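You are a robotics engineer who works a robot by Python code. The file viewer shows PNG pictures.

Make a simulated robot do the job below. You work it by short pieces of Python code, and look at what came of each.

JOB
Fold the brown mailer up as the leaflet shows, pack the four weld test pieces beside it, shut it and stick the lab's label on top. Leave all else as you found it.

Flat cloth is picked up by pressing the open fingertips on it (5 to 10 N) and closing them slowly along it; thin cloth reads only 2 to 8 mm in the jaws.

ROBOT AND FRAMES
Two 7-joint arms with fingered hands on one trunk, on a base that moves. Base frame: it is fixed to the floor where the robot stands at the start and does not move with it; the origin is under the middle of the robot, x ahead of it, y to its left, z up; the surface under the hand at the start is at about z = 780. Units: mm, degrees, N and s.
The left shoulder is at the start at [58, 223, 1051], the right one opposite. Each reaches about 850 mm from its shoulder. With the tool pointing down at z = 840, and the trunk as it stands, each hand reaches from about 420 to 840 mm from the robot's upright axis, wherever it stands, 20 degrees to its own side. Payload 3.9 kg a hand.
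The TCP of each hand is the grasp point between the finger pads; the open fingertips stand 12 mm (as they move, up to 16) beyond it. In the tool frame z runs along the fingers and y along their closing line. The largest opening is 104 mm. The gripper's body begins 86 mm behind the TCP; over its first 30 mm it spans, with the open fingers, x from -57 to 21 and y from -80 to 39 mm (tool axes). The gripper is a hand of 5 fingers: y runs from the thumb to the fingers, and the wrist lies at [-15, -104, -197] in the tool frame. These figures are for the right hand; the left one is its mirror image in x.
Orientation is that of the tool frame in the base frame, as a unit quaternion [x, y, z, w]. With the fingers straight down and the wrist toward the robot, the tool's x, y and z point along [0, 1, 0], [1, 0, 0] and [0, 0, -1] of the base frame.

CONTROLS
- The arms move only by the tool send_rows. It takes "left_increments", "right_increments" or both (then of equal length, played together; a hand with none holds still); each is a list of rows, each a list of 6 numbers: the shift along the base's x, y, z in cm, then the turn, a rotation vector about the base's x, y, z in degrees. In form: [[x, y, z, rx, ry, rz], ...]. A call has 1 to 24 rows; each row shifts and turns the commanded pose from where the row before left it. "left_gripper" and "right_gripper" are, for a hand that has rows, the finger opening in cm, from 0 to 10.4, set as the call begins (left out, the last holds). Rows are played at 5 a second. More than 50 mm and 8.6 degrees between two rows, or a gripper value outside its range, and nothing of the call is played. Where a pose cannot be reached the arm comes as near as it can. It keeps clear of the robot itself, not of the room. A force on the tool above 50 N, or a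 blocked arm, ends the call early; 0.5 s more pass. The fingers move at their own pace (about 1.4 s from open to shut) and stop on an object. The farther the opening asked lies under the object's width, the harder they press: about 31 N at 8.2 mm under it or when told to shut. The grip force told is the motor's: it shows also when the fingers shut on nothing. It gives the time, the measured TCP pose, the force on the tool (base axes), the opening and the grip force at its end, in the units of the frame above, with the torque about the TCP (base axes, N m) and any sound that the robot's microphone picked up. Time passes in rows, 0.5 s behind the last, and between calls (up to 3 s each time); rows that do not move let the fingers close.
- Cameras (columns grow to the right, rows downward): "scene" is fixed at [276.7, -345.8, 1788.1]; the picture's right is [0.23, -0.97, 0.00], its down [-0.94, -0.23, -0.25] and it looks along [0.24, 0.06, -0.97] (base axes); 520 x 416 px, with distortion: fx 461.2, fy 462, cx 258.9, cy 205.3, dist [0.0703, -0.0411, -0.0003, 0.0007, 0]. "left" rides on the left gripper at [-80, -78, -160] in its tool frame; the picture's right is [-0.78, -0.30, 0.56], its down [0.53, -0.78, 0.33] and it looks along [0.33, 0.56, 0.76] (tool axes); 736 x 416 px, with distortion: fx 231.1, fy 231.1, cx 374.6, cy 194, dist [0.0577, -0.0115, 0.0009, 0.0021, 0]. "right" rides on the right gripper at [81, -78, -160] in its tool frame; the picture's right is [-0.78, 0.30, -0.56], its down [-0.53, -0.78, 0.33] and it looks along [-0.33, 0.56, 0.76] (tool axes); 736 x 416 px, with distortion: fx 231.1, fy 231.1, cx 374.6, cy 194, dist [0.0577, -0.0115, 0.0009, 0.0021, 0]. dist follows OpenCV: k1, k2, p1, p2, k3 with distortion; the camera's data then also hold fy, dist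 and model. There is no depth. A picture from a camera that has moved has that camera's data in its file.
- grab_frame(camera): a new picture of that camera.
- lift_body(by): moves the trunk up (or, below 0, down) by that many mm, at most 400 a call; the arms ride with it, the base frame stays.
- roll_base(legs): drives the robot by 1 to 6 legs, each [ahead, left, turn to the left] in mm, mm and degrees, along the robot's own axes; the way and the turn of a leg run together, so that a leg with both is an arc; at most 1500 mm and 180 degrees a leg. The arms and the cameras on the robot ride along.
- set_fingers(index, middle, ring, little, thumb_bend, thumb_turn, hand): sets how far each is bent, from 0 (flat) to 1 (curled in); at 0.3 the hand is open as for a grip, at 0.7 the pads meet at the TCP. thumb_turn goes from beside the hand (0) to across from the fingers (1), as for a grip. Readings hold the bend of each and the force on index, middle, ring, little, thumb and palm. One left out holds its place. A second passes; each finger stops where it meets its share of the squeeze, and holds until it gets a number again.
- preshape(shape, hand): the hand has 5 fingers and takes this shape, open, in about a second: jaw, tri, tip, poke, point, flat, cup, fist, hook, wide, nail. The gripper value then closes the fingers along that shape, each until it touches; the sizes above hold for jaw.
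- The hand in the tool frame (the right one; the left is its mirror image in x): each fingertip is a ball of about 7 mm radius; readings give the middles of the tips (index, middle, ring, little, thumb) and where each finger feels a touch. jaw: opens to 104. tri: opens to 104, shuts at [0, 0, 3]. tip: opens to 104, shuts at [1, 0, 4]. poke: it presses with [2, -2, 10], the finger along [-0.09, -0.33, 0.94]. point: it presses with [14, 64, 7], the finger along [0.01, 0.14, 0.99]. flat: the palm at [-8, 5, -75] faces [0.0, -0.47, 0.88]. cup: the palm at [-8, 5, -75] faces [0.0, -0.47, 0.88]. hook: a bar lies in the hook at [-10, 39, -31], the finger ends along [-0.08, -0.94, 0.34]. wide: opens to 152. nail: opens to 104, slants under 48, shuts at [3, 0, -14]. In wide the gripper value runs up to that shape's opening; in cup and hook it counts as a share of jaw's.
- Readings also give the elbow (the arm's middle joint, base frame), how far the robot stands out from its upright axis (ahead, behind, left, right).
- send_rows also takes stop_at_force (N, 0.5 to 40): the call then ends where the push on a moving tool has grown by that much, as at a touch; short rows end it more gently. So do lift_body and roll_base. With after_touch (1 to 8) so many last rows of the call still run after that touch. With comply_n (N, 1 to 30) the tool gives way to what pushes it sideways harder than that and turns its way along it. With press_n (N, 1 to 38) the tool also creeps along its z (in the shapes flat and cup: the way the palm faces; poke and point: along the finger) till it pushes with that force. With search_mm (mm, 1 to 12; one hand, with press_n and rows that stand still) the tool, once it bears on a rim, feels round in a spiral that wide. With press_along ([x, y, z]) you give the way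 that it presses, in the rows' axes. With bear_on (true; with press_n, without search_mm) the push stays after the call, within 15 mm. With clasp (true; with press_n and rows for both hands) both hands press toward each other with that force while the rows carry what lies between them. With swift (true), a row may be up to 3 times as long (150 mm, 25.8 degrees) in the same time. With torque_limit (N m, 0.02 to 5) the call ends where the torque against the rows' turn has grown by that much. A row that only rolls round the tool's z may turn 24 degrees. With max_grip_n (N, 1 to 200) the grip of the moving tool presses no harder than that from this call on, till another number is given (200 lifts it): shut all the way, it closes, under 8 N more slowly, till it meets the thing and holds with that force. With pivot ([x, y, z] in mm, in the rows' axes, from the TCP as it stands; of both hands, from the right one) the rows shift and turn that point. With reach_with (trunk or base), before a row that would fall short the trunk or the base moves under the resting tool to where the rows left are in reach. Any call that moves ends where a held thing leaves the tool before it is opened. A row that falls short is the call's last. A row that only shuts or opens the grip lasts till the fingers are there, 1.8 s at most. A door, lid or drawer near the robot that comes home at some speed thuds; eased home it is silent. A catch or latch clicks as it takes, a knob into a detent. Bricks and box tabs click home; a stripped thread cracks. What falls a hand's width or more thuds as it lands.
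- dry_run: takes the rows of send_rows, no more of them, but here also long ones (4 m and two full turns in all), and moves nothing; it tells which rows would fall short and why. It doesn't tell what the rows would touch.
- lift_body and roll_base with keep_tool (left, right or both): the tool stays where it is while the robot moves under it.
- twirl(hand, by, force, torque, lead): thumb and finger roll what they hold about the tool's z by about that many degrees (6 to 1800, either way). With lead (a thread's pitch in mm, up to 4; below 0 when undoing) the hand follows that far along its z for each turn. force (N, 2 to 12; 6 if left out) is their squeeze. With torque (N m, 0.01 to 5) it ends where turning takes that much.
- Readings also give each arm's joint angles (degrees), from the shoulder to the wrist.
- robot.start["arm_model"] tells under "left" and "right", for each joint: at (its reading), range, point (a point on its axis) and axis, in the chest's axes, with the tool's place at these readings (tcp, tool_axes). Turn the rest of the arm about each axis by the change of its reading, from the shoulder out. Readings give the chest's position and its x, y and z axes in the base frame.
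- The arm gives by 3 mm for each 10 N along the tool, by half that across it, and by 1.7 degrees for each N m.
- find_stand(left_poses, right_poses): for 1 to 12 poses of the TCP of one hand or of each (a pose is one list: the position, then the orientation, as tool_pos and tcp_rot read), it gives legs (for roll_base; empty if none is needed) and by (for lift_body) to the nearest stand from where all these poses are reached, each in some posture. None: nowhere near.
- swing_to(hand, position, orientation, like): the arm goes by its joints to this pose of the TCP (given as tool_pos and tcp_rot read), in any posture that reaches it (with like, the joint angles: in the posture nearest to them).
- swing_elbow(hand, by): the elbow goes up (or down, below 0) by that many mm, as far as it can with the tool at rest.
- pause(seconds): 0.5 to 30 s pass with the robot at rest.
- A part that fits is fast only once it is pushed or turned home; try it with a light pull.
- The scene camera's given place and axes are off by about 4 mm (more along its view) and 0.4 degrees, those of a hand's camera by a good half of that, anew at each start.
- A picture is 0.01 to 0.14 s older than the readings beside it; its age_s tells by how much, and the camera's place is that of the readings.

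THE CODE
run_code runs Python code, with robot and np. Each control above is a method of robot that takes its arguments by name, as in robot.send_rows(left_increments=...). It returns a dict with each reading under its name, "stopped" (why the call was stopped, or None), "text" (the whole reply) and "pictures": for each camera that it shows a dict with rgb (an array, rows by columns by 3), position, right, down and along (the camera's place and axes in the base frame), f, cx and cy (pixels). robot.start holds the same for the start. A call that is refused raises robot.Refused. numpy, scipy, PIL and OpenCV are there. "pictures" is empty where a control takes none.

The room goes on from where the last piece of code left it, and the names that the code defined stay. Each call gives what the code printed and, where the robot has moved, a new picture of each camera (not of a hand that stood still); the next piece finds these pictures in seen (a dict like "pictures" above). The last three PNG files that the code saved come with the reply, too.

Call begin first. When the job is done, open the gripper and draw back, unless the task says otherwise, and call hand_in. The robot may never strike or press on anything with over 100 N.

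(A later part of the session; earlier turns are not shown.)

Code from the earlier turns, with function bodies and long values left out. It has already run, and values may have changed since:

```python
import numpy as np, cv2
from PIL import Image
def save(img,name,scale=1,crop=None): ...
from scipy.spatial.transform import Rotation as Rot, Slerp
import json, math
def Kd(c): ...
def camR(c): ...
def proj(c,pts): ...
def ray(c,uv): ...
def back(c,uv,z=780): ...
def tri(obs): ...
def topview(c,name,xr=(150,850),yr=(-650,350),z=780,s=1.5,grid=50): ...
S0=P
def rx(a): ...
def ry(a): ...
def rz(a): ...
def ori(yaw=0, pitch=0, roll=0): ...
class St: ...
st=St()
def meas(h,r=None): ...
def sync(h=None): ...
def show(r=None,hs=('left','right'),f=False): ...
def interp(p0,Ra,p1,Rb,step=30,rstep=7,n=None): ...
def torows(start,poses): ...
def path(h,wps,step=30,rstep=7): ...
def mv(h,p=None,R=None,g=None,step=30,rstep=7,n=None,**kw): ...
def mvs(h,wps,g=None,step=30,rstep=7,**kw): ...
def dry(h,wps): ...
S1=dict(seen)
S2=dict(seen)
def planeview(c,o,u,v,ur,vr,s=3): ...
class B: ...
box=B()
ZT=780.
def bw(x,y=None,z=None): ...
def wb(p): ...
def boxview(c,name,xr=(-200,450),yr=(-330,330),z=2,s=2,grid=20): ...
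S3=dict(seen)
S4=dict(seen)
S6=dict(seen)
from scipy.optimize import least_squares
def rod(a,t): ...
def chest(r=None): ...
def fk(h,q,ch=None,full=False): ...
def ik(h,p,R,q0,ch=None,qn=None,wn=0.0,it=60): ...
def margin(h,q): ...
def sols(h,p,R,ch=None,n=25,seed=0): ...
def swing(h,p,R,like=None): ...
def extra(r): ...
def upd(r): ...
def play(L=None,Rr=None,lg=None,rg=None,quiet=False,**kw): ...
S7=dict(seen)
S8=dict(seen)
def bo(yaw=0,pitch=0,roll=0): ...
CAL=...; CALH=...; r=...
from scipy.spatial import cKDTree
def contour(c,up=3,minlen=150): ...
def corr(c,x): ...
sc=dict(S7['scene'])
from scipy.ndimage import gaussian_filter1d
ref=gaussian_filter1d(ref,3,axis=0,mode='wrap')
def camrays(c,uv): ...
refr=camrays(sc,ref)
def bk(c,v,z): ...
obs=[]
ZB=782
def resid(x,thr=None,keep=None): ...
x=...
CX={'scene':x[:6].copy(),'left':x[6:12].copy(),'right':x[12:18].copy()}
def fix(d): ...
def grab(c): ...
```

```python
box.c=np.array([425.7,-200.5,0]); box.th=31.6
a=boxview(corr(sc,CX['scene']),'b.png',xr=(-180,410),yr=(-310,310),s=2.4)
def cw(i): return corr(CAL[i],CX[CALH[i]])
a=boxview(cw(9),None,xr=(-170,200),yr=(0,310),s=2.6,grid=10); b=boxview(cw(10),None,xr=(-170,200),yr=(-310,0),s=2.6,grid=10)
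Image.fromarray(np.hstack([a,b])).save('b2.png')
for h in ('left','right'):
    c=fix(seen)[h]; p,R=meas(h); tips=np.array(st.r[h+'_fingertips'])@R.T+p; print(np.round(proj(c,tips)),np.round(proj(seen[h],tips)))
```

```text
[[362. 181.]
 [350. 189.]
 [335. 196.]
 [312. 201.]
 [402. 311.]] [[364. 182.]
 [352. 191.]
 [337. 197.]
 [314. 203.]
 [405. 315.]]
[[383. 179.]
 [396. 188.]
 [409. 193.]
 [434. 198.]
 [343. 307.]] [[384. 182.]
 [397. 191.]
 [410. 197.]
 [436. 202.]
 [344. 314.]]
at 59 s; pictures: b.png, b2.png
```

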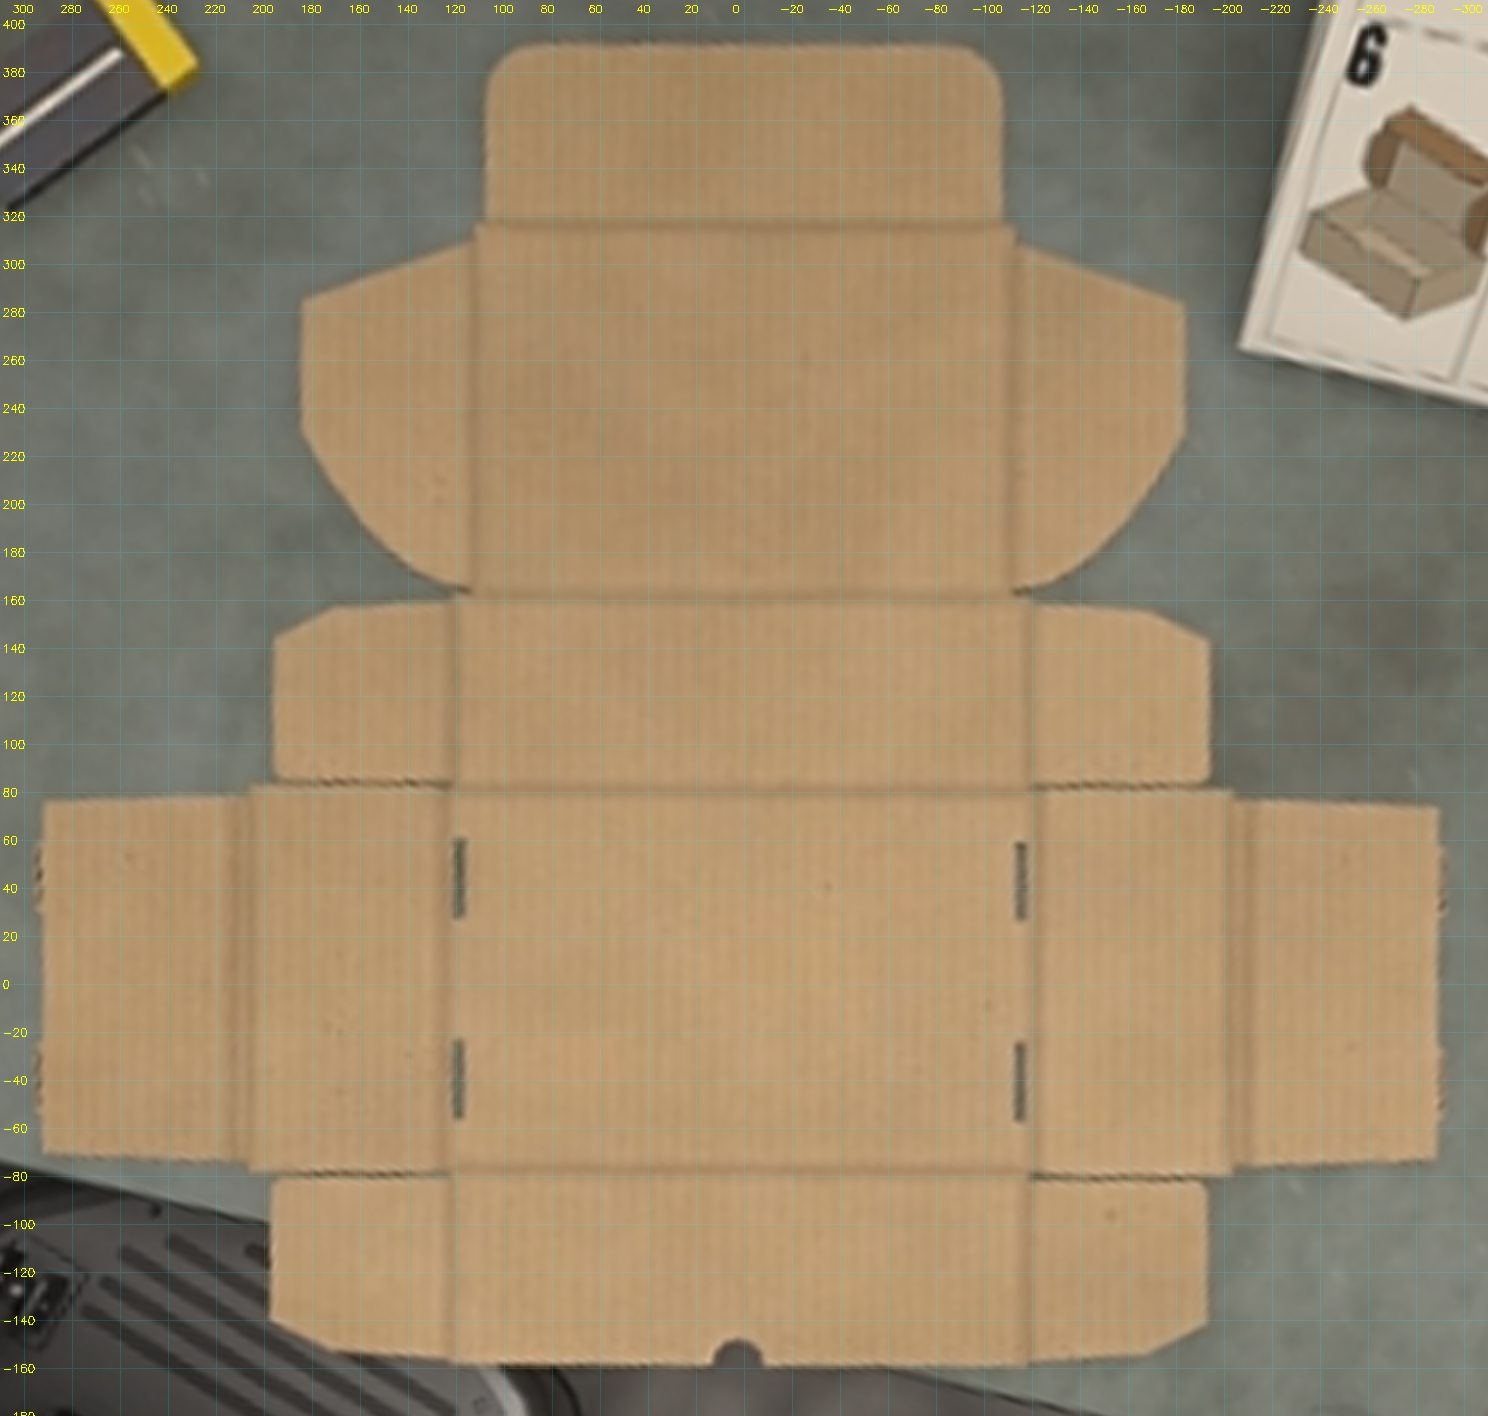

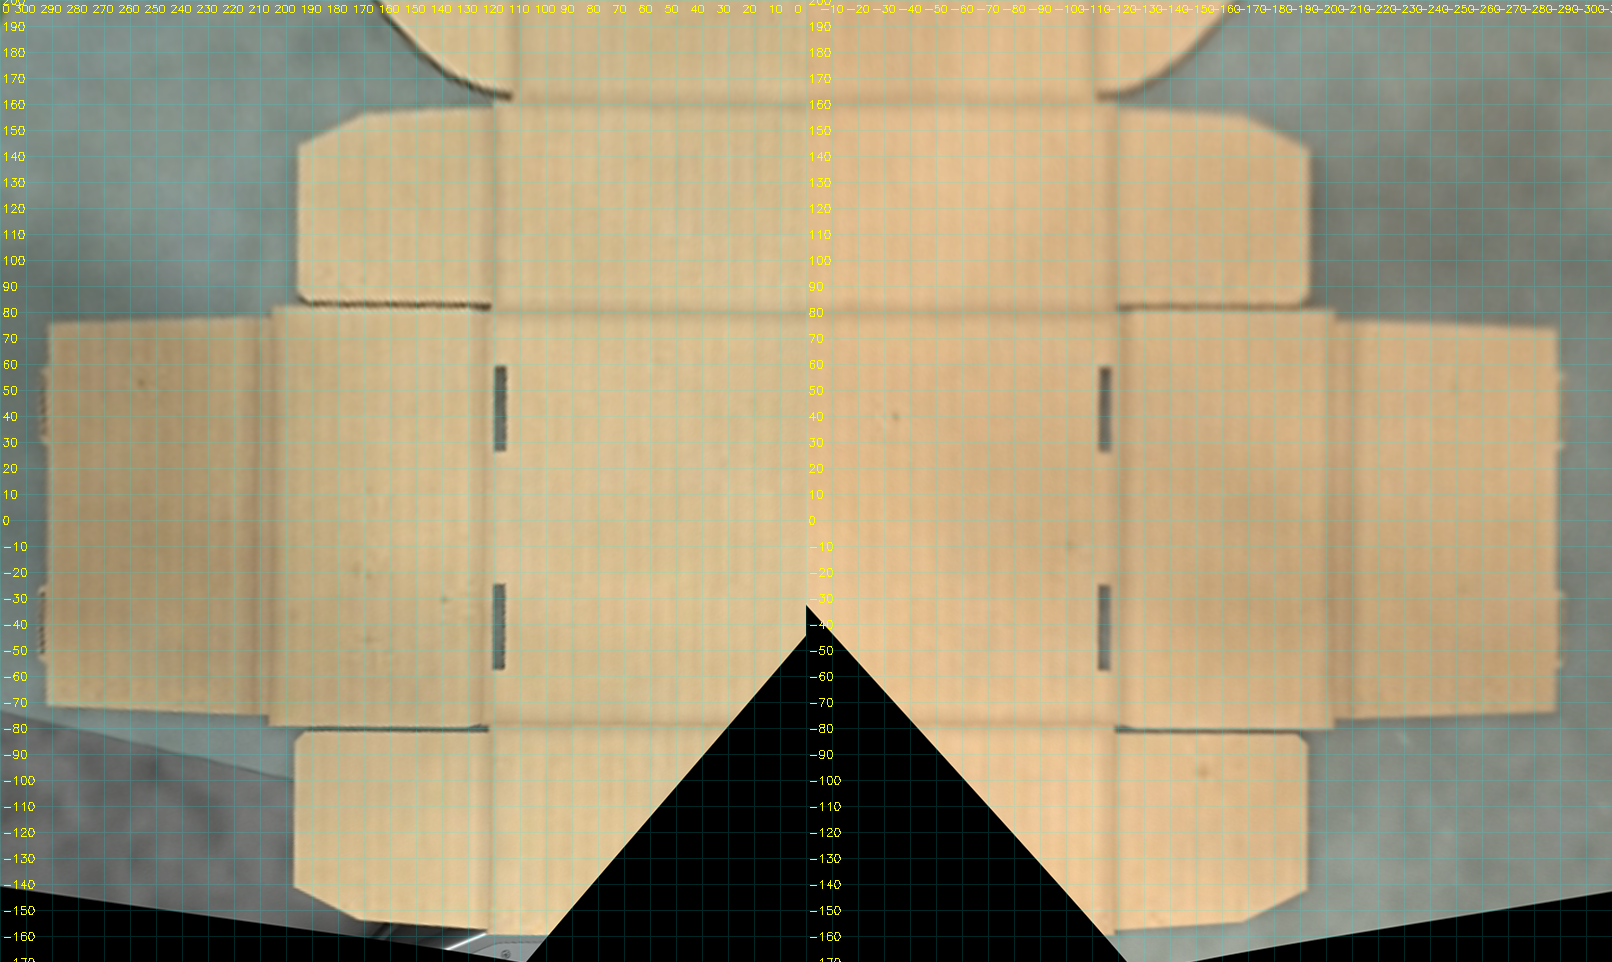

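```python
box.c=bw(1.0,1.2,0)*[1,1,0]; box.th=31.35
r=play(L=path('left',[(bw(0,300,220),bo(0,0))]),Rr=path('right',[(bw(0,-150,250),bo(0,0,20)),(bw(0,-60,330),bo(0,0,80))]))
TIP={}
def toolview(c,h,x0=0,s=2.5):
    p,R=meas(h); Y,Z=np.meshgrid(np.arange(-130,140,1/s),np.arange(-230,40,1/s))
    pts=np.stack([np.full(Y.size,x0),Y.ravel(),Z.ravel()],1)@R.T+p
    uv=proj(c,pts).astype(np.float32)
    im=np.ascontiguousarray(cv2.remap(c['rgb'],uv[:,0].reshape(Y.shape),uv[:,1].reshape(Y.shape),cv2.INTER_CUBIC)); ov=im.copy()
    for y in range(-120,140,20): cv2.line(ov,(int((y+130)*s),0),(int((y+130)*s),2000),(0,255,255),1); cv2.putText(im,str(y),(int((y+130)*s)-10,10),0,0.35,(255,255,0),1)
    for z in range(-220,40,20): cv2.line(ov,(0,int((z+230)*s)),(2000,int((z+230)*s)),(0,255,255),1); cv2.putText(im,str(z),(0,int((z+230)*s)),0,0.35,(255,255,0),1)
    im=cv2.addWeighted(im,0.85,ov,0.15,0)
    for t in st.r[h+'_fingertips']: cv2.circle(im,(int((t[1]+130)*s),int((t[2]+230)*s)),3,(255,0,0),-1)
    return im
ims=[]
for shp in ('jaw','flat','point','poke','hook','nail'):
    upd(robot.preshape(shape=shp,hand='right'))
    if shp=='nail': mv('right',g=30,n=6,quiet=True)
    upd(robot.pause(seconds=1)); print(shp,st.r['right_fingertips'],st.r['right_bend']); ims.append(toolview(grab('scene'),'right',s=2.1))
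Image.fromarray(np.vstack([np.hstack(ims[:3]),np.hstack(ims[3:])])).save('h.png')
upd(robot.preshape(shape='jaw',hand='right'))
for b in (0,0.15,0.3,0.5,0.7,0.85,1.0):
    upd(robot.set_fingers(hand='right',index=b,middle=b,ring=b,little=b,thumb_bend=0,thumb_turn=0)); upd(robot.pause(seconds=0.7)); TIP[b]=st.r['right_fingertips']; print(b,TIP[b],st.r['right_bend'])
```

```text
left pos [ 268.4   53.4 1002.3] z [ 0. -0. -1.] y [0.85 0.52 0.  ] F [-0.1, 0.5, -0.1] gap 103.8 gf 0.1 ff [0.1, 0.0, 0.1, 0.0, 0.0, 0.0]
right pos [ 457.4 -249.6 1111.9] z [-0.51  0.84 -0.18] y [0.86 0.52 0.  ] F [-0.1, 0.8, 0.6] gap 97.5 gf 0.0 ff [0.0, 0.1, 0.0, 0.0, 0.0, 0.0]
  off cmd left [-1.4 -3.8  2.3] 0.2
jaw [[5.7, 57.0, 2.4], [-11.6, 58.7, 3.8], [-26.8, 60.3, 0.8], [-43.2, 57.6, -18.9], [0.6, -59.4, 1.4]] [0.3, 0.3, 0.3, 0.3, 0.35, 0.97]
flat [[11.4, 92.5, -20.9], [-10.7, 106.1, -19.4], [-33.2, 96.7, -23.3], [-54.4, 73.1, -32.6], [39.7, 57.3, -46.6]] [0.01, 0.0, 0.0, 0.03, 0.7, 0.0]
point [[13.6, 63.3, -0.9], [-9.9, -7.7, -57.7], [-24.5, -10.4, -63.4], [-36.6, -10.5, -66.8], [18.5, 30.8, -27.1]] [0.29, 1.0, 1.0, 1.0, 0.98, 0.87]
poke [[1.9, 0.4, 3.4], [-8.8, -3.6, -47.0], [-24.7, -6.7, -55.5], [-36.8, -9.4, -60.3], [6.2, -2.7, -41.2]] [0.71, 0.93, 0.95, 0.96, 1.0, 1.0]
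hook [[7.9, 32.9, -15.6], [-9.6, 36.6, -11.1], [-28.6, 31.5, -15.1], [-45.9, 20.8, -31.0], [50.1, 48.2, -41.1]] [0.59, 0.52, 0.58, 0.68, 0.77, 0.13]
nail [[2.6, 21.9, -12.6], [-9.1, -3.0, -47.3], [-25.3, -7.1, -55.5], [-35.5, -7.5, -62.4], [2.3, -22.9, -14.5]] [0.7, 0.93, 0.95, 0.96, 0.5, 1.0]
0 [[11.0, 90.4, -17.8], [-10.9, 105.9, -18.9], [-33.7, 97.7, -23.8], [-50.8, 71.6, -30.2], [87.9, -66.0, -46.7]] [0.05, 0.0, 0.0, 0.07, 0.03, 0.34]
0.15 [[9.5, 80.1, -9.0], [-11.8, 84.9, -2.5], [-29.5, 80.6, -8.8], [-47.6, 66.6, -26.4], [106.6, -45.7, -90.4]] [0.14, 0.15, 0.15, 0.14, 0.0, 0.0]
0.3 [[6.1, 58.6, 3.0], [-10.2, 58.4, 3.9], [-27.7, 59.7, 0.7], [-44.2, 56.8, -19.2], [106.6, -45.7, -90.4]] [0.3, 0.3, 0.29, 0.3, 0.0, 0.0]
0.5 [[6.6, 33.7, 4.3], [-11.2, 32.7, 4.7], [-28.0, 33.6, -0.2], [-42.8, 35.5, -12.1], [106.6, -45.7, -90.4]] [0.5, 0.5, 0.5, 0.5, 0.0, 0.0]
0.7 [[6.0, 7.3, 4.2], [-11.0, 7.5, 3.8], [-27.3, 8.2, -0.2], [-40.7, 10.8, -12.7], [106.6, -45.7, -90.4]] [0.69, 0.7, 0.7, 0.69, 0.0, 0.0]
0.85 [[4.9, -15.1, -19.9], [-9.6, -14.3, -28.6], [-24.1, -17.1, -30.7], [-35.0, -13.8, -30.8], [106.6, -45.7, -90.4]] [0.82, 0.85, 0.85, 0.83, 0.0, 0.0]
1.0 [[5.0, -11.3, -53.1], [-9.4, -6.4, -56.8], [-23.9, -9.2, -63.0], [-31.3, -14.8, -57.4], [108.6, -44.9, -88.9]] [0.97, 1.0, 1.0, 0.95, 0.05, 0.0]
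at 95 s; pictures: scene, right, left, h.png
```

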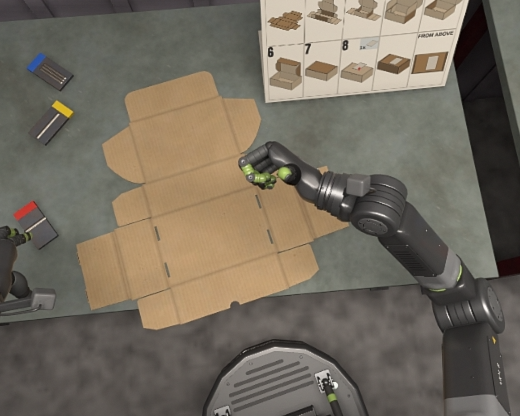

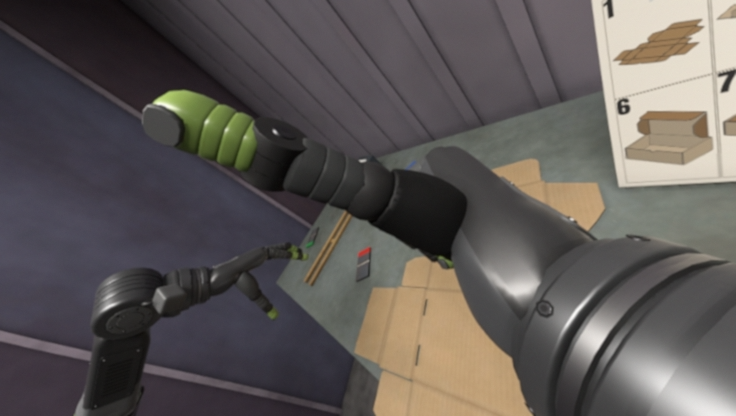

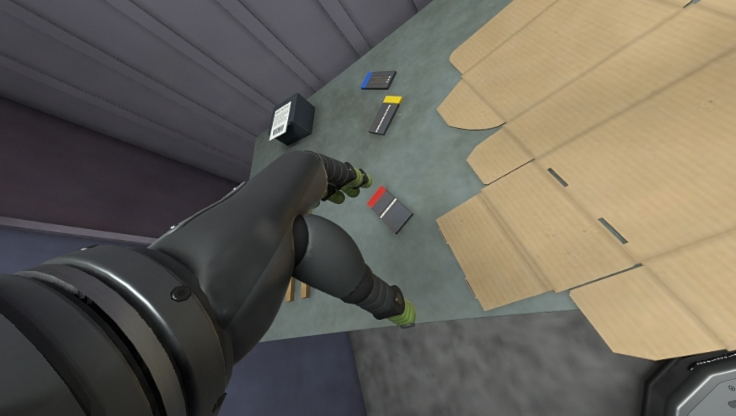

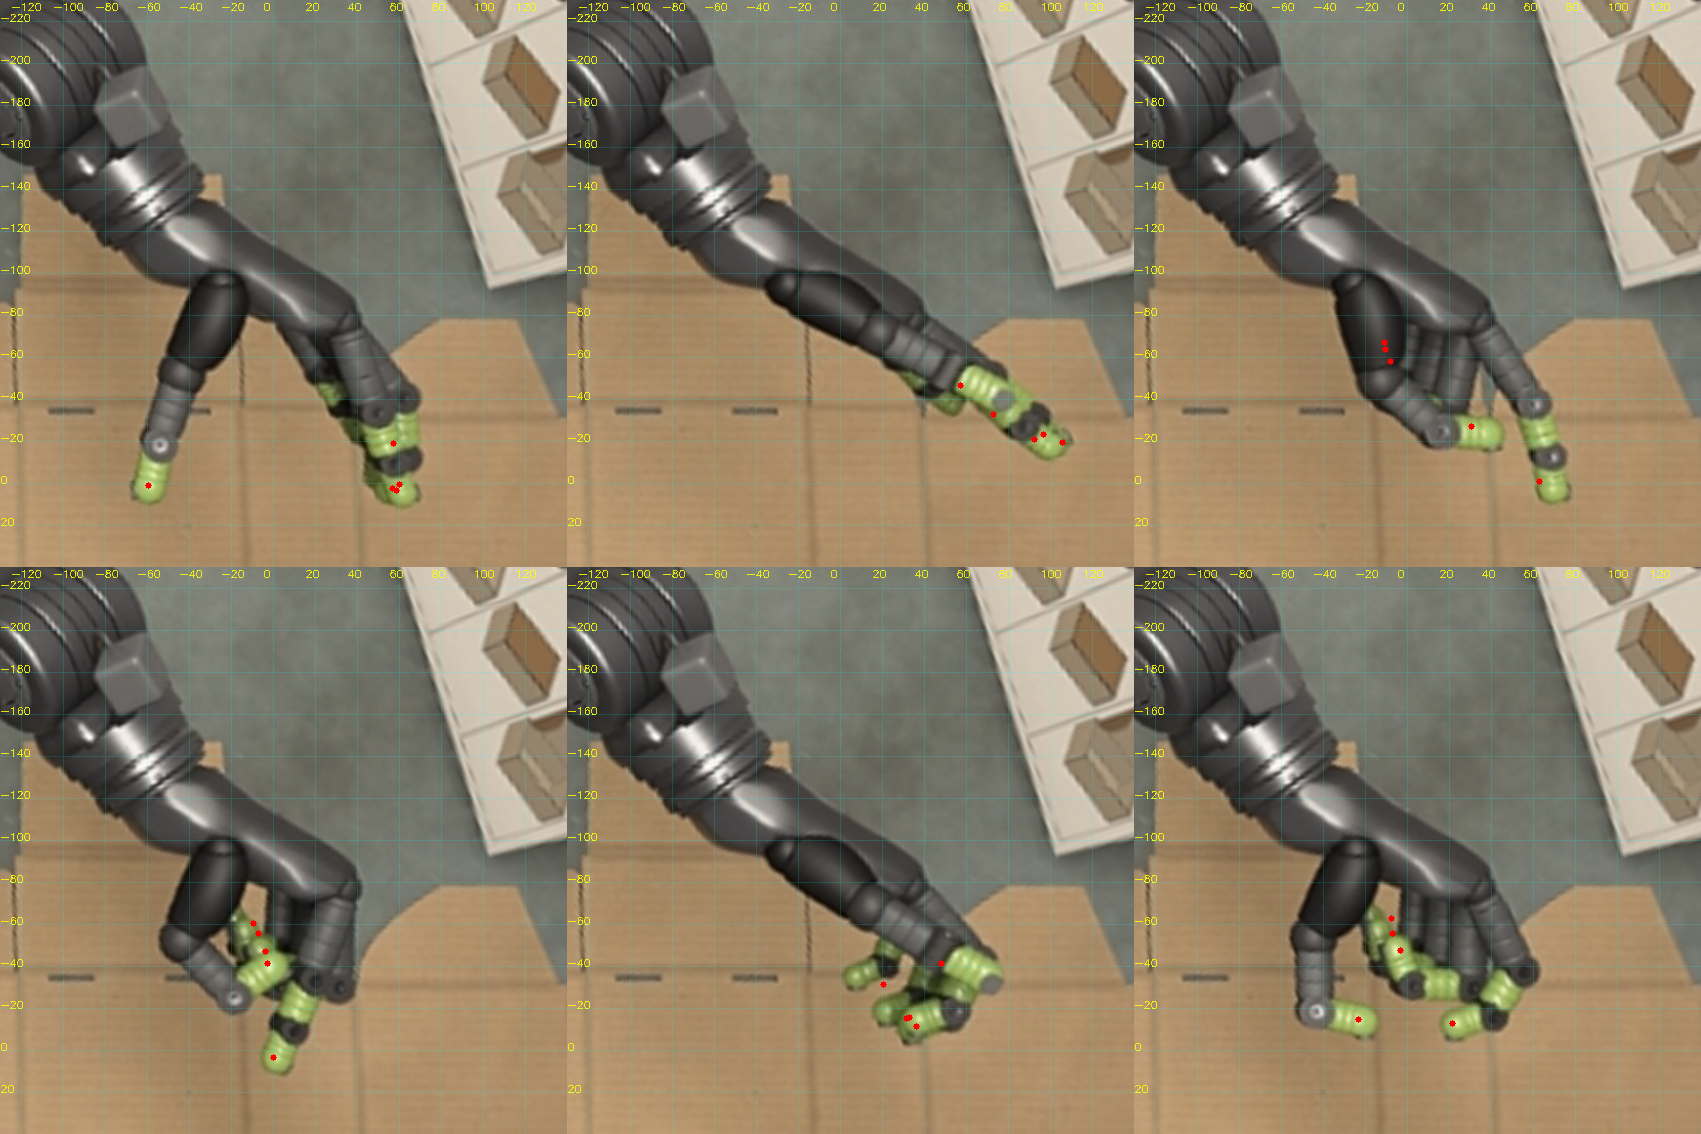

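```python
# fold model: name -> (parent, hinge point, hinge axis, polygon in flat coords); angle>0 folds upward/inward
PAN={}
def addp(n,par,hp,ax,poly): PAN[n]=(par,np.array(list(hp)+[0.]),np.array(list(ax)+[0.]),np.array([list(p)+[0.] for p in poly]))
addp('base',None,(0,0),(1,0),[(-79.3,-123),(79.3,-123),(79.3,123),(-79.3,123)])
addp('F','base',(-79.3,0),(0,1),[(-79.3,-120),(-159.5,-120),(-159.5,120),(-79.3,120)])
addp('Bk','base',(79.3,0),(0,-1),[(79.3,-120),(160.5,-120),(160.5,120),(79.3,120)])
addp('lid','Bk',(160.5,0),(0,-1),[(160.5,-112),(315,-112),(315,112),(160.5,112)])
addp('tuck','lid',(315,0),(0,-1),[(315,-107.5),(372,-107.5),(385,-101),(391,-88),(391,88),(385,101),(372,107.5),(315,107.5)])
for s,t in ((1,'L'),(-1,'R')):
    addp('eF'+t,'F',(0,120*s),(s,0),[(-82,120*s),(-82,195*s),(-142,195*s),(-155,168*s),(-158,120*s)])
    addp('eB'+t,'Bk',(0,120*s),(s,0),[(82,120*s),(82,195*s),(142,195*s),(155,168*s),(158,120*s)])
    addp('w'+t,'lid',(0,112*s),(s,0),[(163,112*s),(166,127*s),(176,144*s),(196,163*s),(229,184*s),(284,184*s),(309,112*s)])
    addp('o'+t,'base',(0,123*s),(s,0),[(-80.5,123*s),(-80.5,204*s),(80.5,204*s),(80.5,123*s)])
    addp('r'+t,'o'+t,(0,204*s),(s,0),[(-77,204*s),(-77,211*s),(77,211*s),(77,204*s)])
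    addp('i'+t,'r'+t,(0,211*s),(s,0),[(-77,211*s),(-73.5,290*s),(73.5,290*s),(77,211*s)])
ANG={k:0. for k in PAN}
def ptf(n,A):
    if n is None: return np.eye(3),np.array([0,0,1.5])
    par,hp,ax,_=PAN[n]; R,t=ptf(par,A); Ri=rod(ax,math.radians(A.get(n,0)))
    return R@Ri,R@(hp-Ri@hp)+t
def ppt(n,x,y,z=0,A=None):
    R,t=ptf(n,ANG if A is None else {**ANG,**A}); return R@np.array([x,y,z])+t
def bwn(P): return np.array(P)@rz(box.th).T+box.c+[0,0,ZT]
def overlay(c,name=None,A=None,s=2,crop=None,only=None,pts=None):
    A={**ANG,**(A or {})}; im=np.ascontiguousarray(cv2.resize(c['rgb'],None,fx=s,fy=s,interpolation=cv2.INTER_CUBIC))
    for n in (PAN if only is None else only):
        R,t=ptf(n,A); P=PAN[n][3]@R.T+t
        Q=np.concatenate([np.linspace(P[i],P[(i+1)%len(P)],10) for i in range(len(P))]); uv=(proj(c,bwn(Q))+0.5)*s-0.5
        for a,b in zip(uv[:-1],uv[1:]):
            if max(np.abs(a).max(),np.abs(b).max())<5000: cv2.line(im,tuple(np.round(a*8).astype(int)),tuple(np.round(b*8).astype(int)),(0,255,255),1,cv2.LINE_AA,3)
    if pts is not None:
        for a in (proj(c,pts)+0.5)*s-0.5: cv2.circle(im,tuple(np.round(a).astype(int)),3,(255,0,0),-1)
    if crop: im=im[int(crop[1]*s):int(crop[3]*s),int(crop[0]*s):int(crop[2]*s)]
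    if name: Image.fromarray(im).save(name)
    return im
def mir(h,p): return np.array(p,float)*([-1,1,1] if h=='left' else [1,1,1])
def tp(h,pt,tgt,R): return (bw(tgt)-R@mir(h,pt),R)     # pt given for the right hand, tgt in box frame
def tipsb(h): p,R=meas(h); return np.round(wb(np.array(st.r[h+'_fingertips'])@R.T+p),1)
def Fb(h): return np.round(np.array(st.r[h+'_force'])@rz(box.th),1)
MID=(-10.7,106,-19.4)
def shape(h,s,wait=1.0):
    upd(robot.preshape(shape=s,hand=h))
    if wait: upd(robot.pause(seconds=wait))
shape('right','jaw',0); shape('left','flat')
r=upd(robot.roll_base(legs=[[-80,0,0]])); extra(r); sync(); print(r['robot x, y, heading'], wb(list(r['robot x, y, heading'][:2])+[780]))
def arcF(phi,rho=63,Y=88,d=9): return ppt('F',-79.3-rho,Y,-d,{'F':phi})
for q,pts in sols('left',*tp('left',MID,(-150,88,-20),bo(-25,10)))[:3]: print(np.round(q),wb(pts[3]).round())
for q,pts in sols('right',bw(35,0,10),bo(70))[:3]: print(np.round(q),wb(pts[3]).round())
print(st.r['left_joint angles'],st.r['right_joint angles'],st.r['left_fingertips'])
```

```text
[-97.6, -524.8, 31.7] [-616.61744373   -5.90376897    0.        ]
[  7.  41. -41. 125.   9. -55.  33.] [-560.  423.  101.]
[ 74.  -7. -34.  15.  63. -63. -64.] [-276. -174.  262.]
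[ 78.  -4. -77.  15. -74.  58. 116.] [-272. -182.  274.]
[ 74. -15.  38.  15.  -5. -68. -73.] [-281. -150.  264.]
[74.2, 57.8, -52.2, 105.2, 60.8, -83.9, 38.8] [46.8, 31.4, -22.2, 108.6, 71.0, -50.7, 71.2] [[-11.4, 96.0, -25.8], [9.8, 105.8, -18.7], [32.5, 97.5, -24.4], [54.1, 73.3, -33.2], [-40.8, 55.9, -47.7]]
at 100 s; pictures: scene, right, left
```

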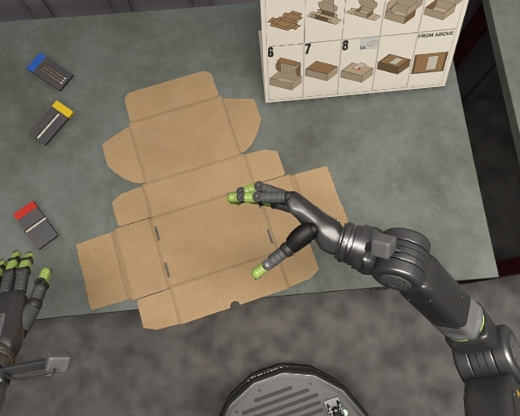

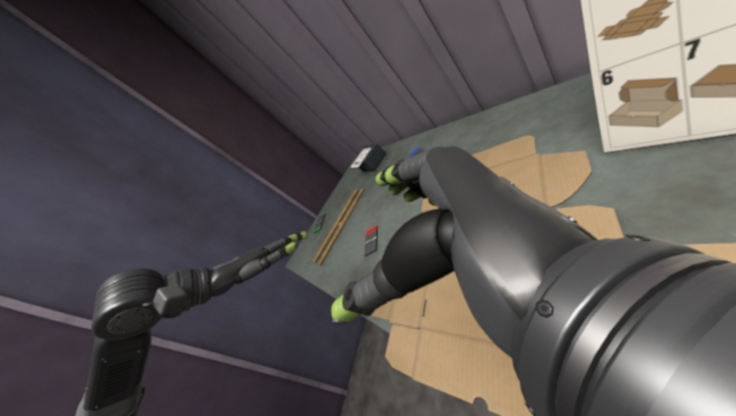

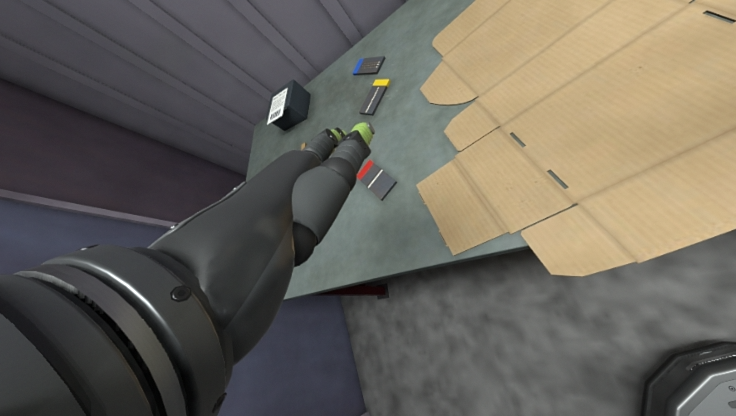

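```python
r=upd(robot.roll_base(legs=[[40,0,0]])); extra(r); sync()
r=play(L=path('left',[tp('left',MID,(-190,120,120),bo(-25,10))]),Rr=path('right',[(bw(20,-40,200),bo(50)),(bw(22,-10,30),bo(50))]),rg=70)
show(f=True)
if not r['bad']:
    r=mv('right',bw(22,-10,2),step=3,stop_at_force=5)
    print(tipsb('right'))
```

```text
| left hand out of reach, approached as far as the arm can: row 8 (row 8: joint 4 at its end (1 is at the shoulder); short by 21.0 mm and 2.0 degrees)
left pos [ 146.2 -136.5  906.8] z [ 0.11  0.02 -0.99] y [0.96 0.25 0.11] F [0.5, -0.7, 0.1] gap 96.1 gf 0.1 ff [0.0, 0.1, 0.0, 0.1, 0.0, 0.1]
right pos [ 446.9 -244.4 1036. ] z [-0.42  0.39 -0.82] y [0.49 0.86 0.16] F [-0.1, 0.3, 0.3] gap 70.4 gf 0.0 ff [0.1, 0.0, 0.0, 0.0, 0.1, 0.1]
left pos [ 146.2 -136.5  906.8] z [ 0.11  0.02 -0.99] y [0.96 0.25 0.11] F [0.5, -0.7, 0.1] gap 96.1 gf 0.1 ff [0.0, 0.1, 0.0, 0.1, 0.0, 0.1]
   tips [[-11.4, 96.0, -25.8], [9.8, 105.8, -18.7], [32.5, 97.5, -24.4], [54.4, 73.8, -34.0], [-40.8, 55.9, -47.7]] bend [0.01, 0.0, 0.0, 0.01, 0.7, 0.0] J [51.3, 71.6, -55.4, 143.8, 43.0, -68.6, 55.5] elb [-237.6, 9.7, 1062.8]
right pos [ 446.9 -244.4 1036. ] z [-0.42  0.39 -0.82] y [0.49 0.86 0.16] F [-0.1, 0.3, 0.3] gap 70.4 gf 0.0 ff [0.1, 0.0, 0.0, 0.0, 0.1, 0.1]
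   tips [[6.7, 42.9, 3.6], [-10.5, 42.1, 4.2], [-26.3, 43.2, -0.7], [-42.9, 44.0, -13.6], [0.3, -42.9, 3.5]] bend [0.43, 0.43, 0.43, 0.43, 0.43, 0.99] J [67.8, 27.3, -38.8, 85.6, 78.7, -70.1, 21.3] elb [382.2, -655.5, 1019.5]
at 103 s; pictures: scene, right, left
```

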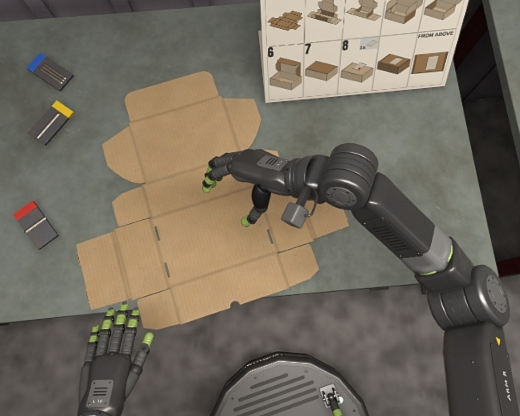

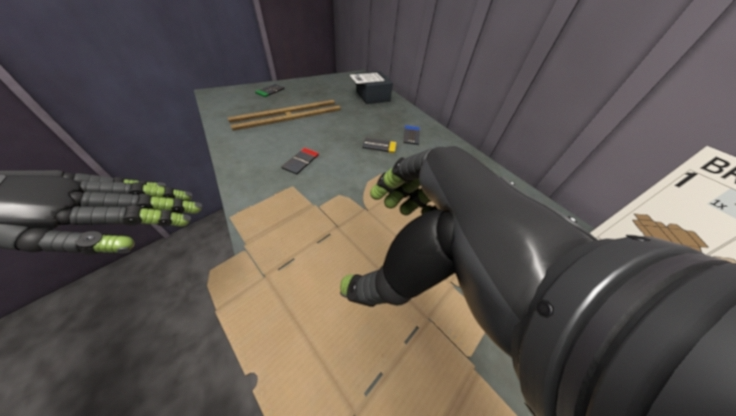

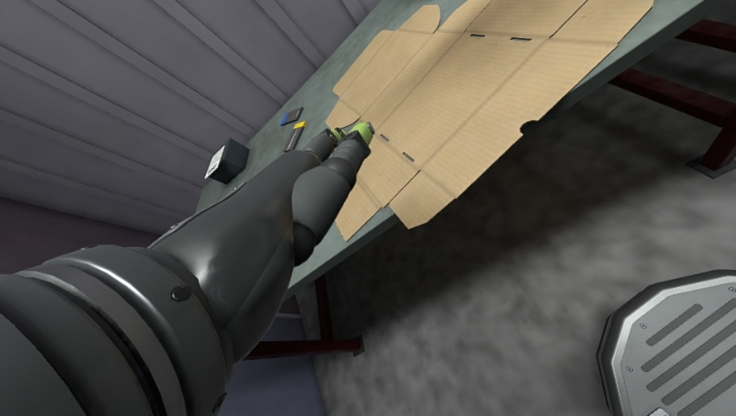

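```python
_play=play
def chk(L=None,Rr=None):
    seq={k:v for k,v in (('left',L),('right',Rr)) if v}; n=max(len(v) for v in seq.values())
    idx=list(range(n)) if n<=24 else sorted(set(np.round(np.linspace(0,n-1,24)).astype(int)))
    a={k+'_increments':torows(st.cmd[k],[v[min(i,len(v)-1)] for i in idx]) for k,v in seq.items()}
    t=robot.dry_run(**a)['text']
    ok='every row is in reach' in t and 'short' not in t
    if not ok: print('DRY:',t[:900])
    return ok
class Halt(Exception): pass
def play(L=None,Rr=None,lg=None,rg=None,quiet=False,check=True,soft=False,**kw):
    if check and not chk(L,Rr): raise Halt('dry run failed')
    r=_play(L,Rr,lg,rg,quiet,**kw)
    if r['bad'] and not soft and not (r['stopped'] and 'as much as was asked' in r['stopped']): raise Halt('move ended early')
    return r
def show(r=None,hs=('left','right'),f=False):
    r=r or st.r
    if r.get('stopped'): print('STOPPED:',r['stopped'][:90])
    for h in hs:
        if h+'_tool_pos' not in r: continue
        p,R=meas(h,r)
        print(h,'B',np.round(wb(p),1),'Fb',Fb(h),'gap',st.r[h+'_finger_gap'],'ff',st.r[h+'_finger forces'],'J',np.round(st.r[h+'_joint angles']).astype(int).tolist())
        if f: print('   tipsB',tipsb(h).tolist(),'elb',np.round(wb(st.r[h+'_elbow'])))
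        if h+'_touch' in r: print('   touchB',[None if t is None else np.round(wb(R@np.array(t)+p),1).tolist() for t in r[h+'_touch']])
    for k in r:
        if 'sound' in k or 'heard' in k: print('SOUND',k,r[k])
r=play(L=path('left',[tp('left',MID,(-178,100,40),bo(-28,8)),tp('left',MID,(-178,95,-20),bo(-28,8))]),Rr=path('right',[(bw(20,-30,150),bo(50)),(bw(22,-10,30),bo(50))]))
r=mv('right',bw(22,-10,2),step=3,stop_at_force=5)
show(f=True)
```

```text
DRY: left hand would fall short: row 1, 2, 3, 4 (row 1: joint 4 at its end (1 is at the shoulder); short by 16.0 mm and 1.0 degrees; another posture of the arm reaches the last pose; with reach_with the robot looks for a place from which the rows are in reach)
left fingertips at the last pose, as now bent (base frame): [[216.0, -231.0, 768.0], [225.0, -208.0, 763.0], [215.0, -187.0, 767.0], [189.0, -166.0, 774.0], [175.0, -262.0, 784.0]]
right fingertips at the last pose, as now bent (base frame): [[449.0, -154.0, 806.0], [466.0, -156.0, 806.0], [482.0, -158.0, 810.0], [498.0, -159.0, 823.0], [443.0, -239.0, 807.0]]
Traceback (most recent call last):
  File "code21", line 28, in <module>
    r=play(L=path('left',[tp('left',MID,(-178,100,40),bo(-28,8)),tp('left',MID,(-178,95,-20),bo(-28,8))]),Rr=path('right',[(bw(20,-30,150),bo(50)),(bw(22,-10,30),bo(50))]))
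  File "code21", line 13, in play
    if check and not chk(L,Rr): raise Halt('dry run failed')
                                ^^^^^^^^^^^^^^^^^^^^^^^^^^^^
Halt: dry run failed
at 103 s; pictures: scene
```

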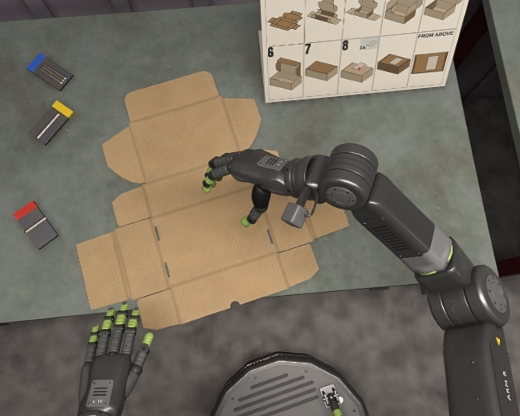

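```python
def roll(*legs,**kw):
    r=upd(robot.roll_base(legs=[[float(v) for v in l] for l in legs],**kw)); extra(r); sync(); print('robot',r['robot x, y, heading'], np.round(wb(list(r['robot x, y, heading'][:2])+[780])), r['stopped']); return r
roll([-55,0,0])
mv('left',*tp('left',MID,(-195,125,110),bo(-25,8)))
r=play(L=path('left',[tp('left',MID,(-178,100,40),bo(-28,8)),tp('left',MID,(-178,95,-20),bo(-28,8))]),Rr=path('right',[(bw(20,-30,150),bo(50)),(bw(22,-10,30),bo(50))]))
r=mv('right',bw(22,-10,2),step=3,stop_at_force=5)
show(f=True)
```

```text
robot [-113.5, -532.3, 31.8] [-634.   -4.    0.] None
DRY: left hand would fall short: row 1, 2, 3 (row 1: joint 4 at its end (1 is at the shoulder); short by 18.0 mm and 2.0 degrees; the last pose is in reach with the trunk moved by 50.0 mm; with reach_with the robot looks for a place from which the rows are in reach)
left fingertips at the last pose, as now bent (base frame): [[186.0, -219.0, 895.0], [194.0, -196.0, 890.0], [183.0, -175.0, 894.0], [157.0, -156.0, 902.0], [147.0, -253.0, 910.0]]
Traceback (most recent call last):
  File "code22", line 5, in <module>
    mv('left',*tp('left',MID,(-195,125,110),bo(-25,8)))
    ~~^^^^^^^^^^^^^^^^^^^^^^^^^^^^^^^^^^^^^^^^^^^^^^^^^
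  File "code3", line 71, in mv
    return play(L=ps,lg=g,**kw) if h=='left' else play(Rr=ps,rg=g,**kw)
           ~~~~^^^^^^^^^^^^^^^^
  File "code21", line 13, in play
    if check and not chk(L,Rr): raise Halt('dry run failed')
                                ^^^^^^^^^^^^^^^^^^^^^^^^^^^^
Halt: dry run failed
at 105 s; pictures: scene, right, left
```

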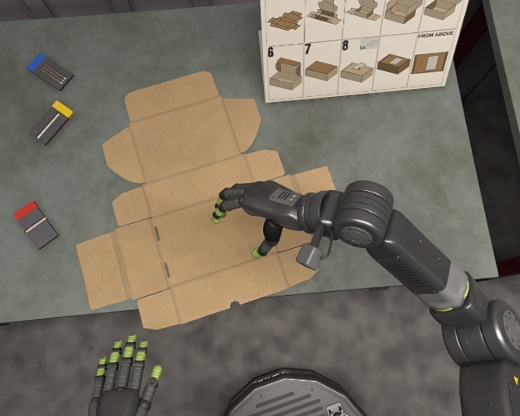

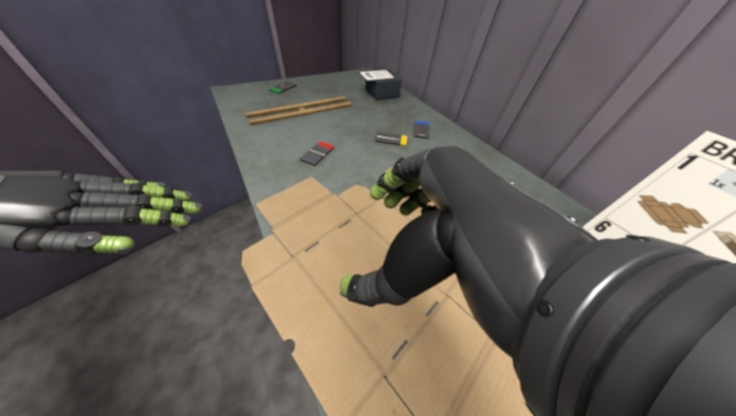

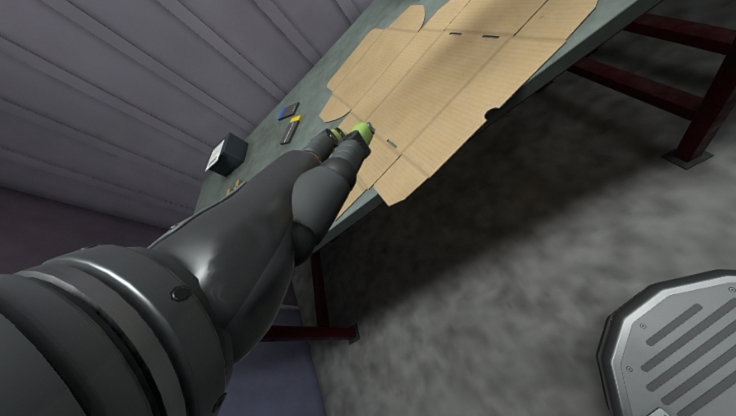

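```python
print(tipsb('left'))
r=play(L=path('left',[tp('left',MID,(-205,105,30),bo(-25,5)),tp('left',MID,(-178,95,-20),bo(-25,5))]),Rr=path('right',[(bw(20,-30,150),bo(48)),(bw(22,-10,30),bo(48))]))
r=mv('right',bw(22,-10,2),step=3,stop_at_force=5)
show(f=True)
```

```text
[[-175.8  163.3  163.8]
 [-159.6  180.4  157.6]
 [-161.5  204.8  162. ]
 [-177.2  232.3  170. ]
 [-224.7  147.6  181.5]]
  | left hand out of reach, approached as far as the arm can: row 1 (row 1: joint 4 at its end (1 is at the shoulder); short by 10.0 mm and 0.0 degrees)
left B [-267.4  191.5  110.6] Fb [-0.5 -0.2 -0.6] gap 96.1 ff [0.0, 0.1, 0.0, 0.0, 0.0, 0.0] J [49, 70, -57, 144, 39, -68, 56]
right B [-47.9 -46.7 237.6] Fb [-0.2  0.1 -0.1] gap 70.4 ff [0.0, 0.1, 0.0, 0.0, 0.1, 0.1] J [70, 25, -42, 81, 77, -71, 15]
Traceback (most recent call last):
  File "code23", line 3, in <module>
    r=play(L=path('left',[tp('left',MID,(-205,105,30),bo(-25,5)),tp('left',MID,(-178,95,-20),bo(-25,5))]),Rr=path('right',[(bw(20,-30,150),bo(48)),(bw(22,-10,30),bo(48))]))
  File "code21", line 15, in play
    if r['bad'] and not soft and not (r['stopped'] and 'as much as was asked' in r['stopped']): raise Halt('move ended early')
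                                                                                                ^^^^^^^^^^^^^^^^^^^^^^^^^^^^^^
Halt: move ended early
at 106 s; pictures: scene, right, left
```

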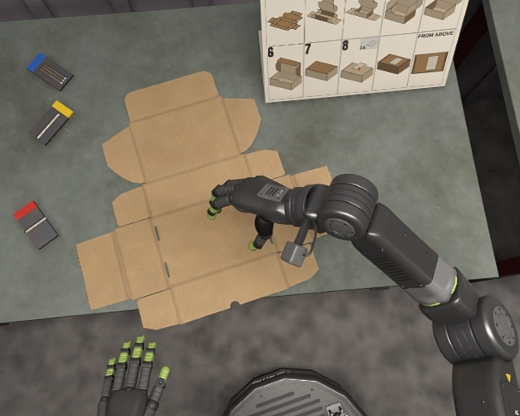

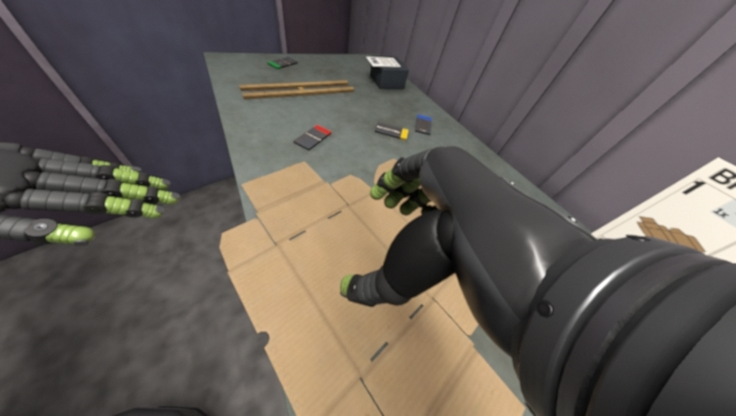

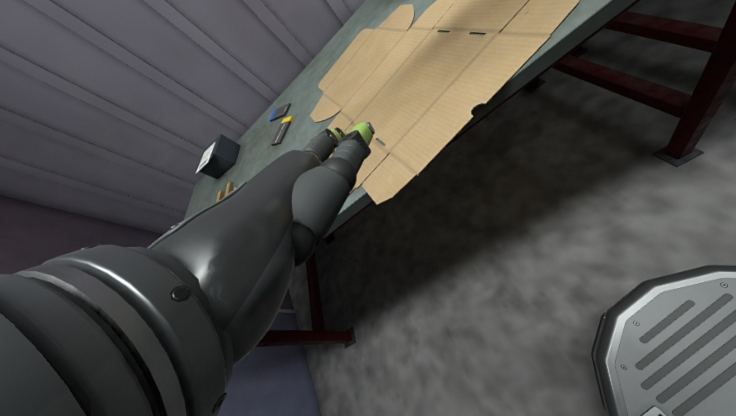

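```python
def sim(h,ps,every=3,ret=False):
    q=np.array(st.r[h+'_joint angles'],float); worst=999; out=[]
    for i,(p,R) in enumerate(ps):
        q,e,ea,pts=ik(h,p,R,q); out.append((q,pts))
        if not ret and (i%every==0 or i==len(ps)-1 or e>1): print(' ',h[0],i,np.round(q).astype(int),'err',round(e,1),round(ea,1),'elb',np.round(wb(pts[3])),'wr',np.round(wb(pts[5])))
    return out
L=path('left',[tp('left',MID,(-140,165,120),bo(-20,0)),tp('left',MID,(-172,110,35),bo(-25,0)),tp('left',MID,(-176,95,-20),bo(-25,5))])
sim('left',L,1)
r=play(L=L,Rr=path('right',[(bw(20,-30,150),bo(48)),(bw(22,-10,30),bo(48))]))
r=mv('right',bw(22,-10,2),step=3,stop_at_force=5)
show(f=True)
```

```text
l 0 [ 54  64 -58 135  48 -72  48] err 0.0 0.0 elb [-479.  506.  260.] wr [-336.  241.  298.]
  l 1 [ 51  62 -60 136  43 -71  49] err 0.0 0.0 elb [-478.  501.  248.] wr [-343.  232.  277.]
  l 2 [ 48  61 -62 136  38 -70  49] err 0.0 0.0 elb [-478.  496.  235.] wr [-349.  222.  255.]
  l 3 [ 46  59 -65 135  34 -69  50] err 0.0 0.0 elb [-477.  489.  222.] wr [-355.  212.  234.]
  l 4 [ 43  57 -67 134  29 -68  50] err 0.0 0.0 elb [-478.  482.  209.] wr [-361.  203.  213.]
  l 5 [ 40  56 -68 132  23 -64  52] err 0.0 0.0 elb [-485.  479.  197.] wr [-367.  200.  188.]
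  l 6 [ 36  55 -69 130  17 -61  53] err 0.0 0.0 elb [-491.  475.  186.] wr [-373.  197.  164.]
  l 7 [ 33  53 -70 127  11 -58  55] err 0.0 0.0 elb [-498.  470.  174.] wr [-378.  194.  139.]
left B [-272.7  129.3  -50.4] Fb [ 0.6 -0.2  0.1] gap 96.1 ff [0.1, 0.0, 0.0, 0.1, 0.0, 0.1] J [33, 54, -70, 127, 11, -57, 55]
right B [ 21.2 -12.8  29.5] Fb [ 0.1 -0.5 -0.2] gap 70.4 ff [0.1, 0.0, 0.1, 0.0, 0.0, 0.0] J [69, 6, -56, 47, 62, -57, -19]
  | stopped in row 9 (right hand): the force on the tool changed by as much as was asked; the commanded pose now lies on the row's line, as far along as the tool got
STOPPED: stopped in row 9 (right hand): the force on the tool changed by as much as was asked; the 
right B [ 22.1 -10.5  14.4] Fb [-0.3 -0.2  1.4] gap 70.4 ff [0.0, 1.0, 0.1, 0.0, 0.1, 0.0] J [67, 6, -56, 45, 62, -55, -20]
   touchB [None, [56.5, 15.3, 2.8], None, None, None]
STOPPED: stopped in row 9 (right hand): the force on the tool changed by as much as was asked; the 
left B [-272.5  129.2  -50.2] Fb [-0.6 -0.4 -0.2] gap 96.1 ff [0.1, 0.0, 0.1, 0.0, 0.0, 0.1] J [33, 54, -70, 127, 12, -57, 55]
   tipsB [[-192.8, 78.9, -16.6], [-174.4, 93.7, -22.9], [-172.6, 117.9, -17.8], [-184.7, 147.6, -11.1], [-243.1, 70.1, 1.9]] elb [-498.  469.  177.]
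right B [ 22.1 -10.5  14.4] Fb [-0.3 -0.2  1.4] gap 70.4 ff [0.0, 1.0, 0.1, 0.0, 0.1, 0.0] J [67, 6, -56, 45, 62, -55, -20]
   tipsB [[45.9, 25.9, 11.1], [58.1, 13.8, 10.5], [70.6, 4.0, 15.4], [83.4, -6.6, 28.3], [-6.8, -42.2, 10.6]] elb [-307. -245.  220.]
   touchB [None, [56.5, 15.3, 2.8], None, None, None]
at 111 s; pictures: scene, right, left
```

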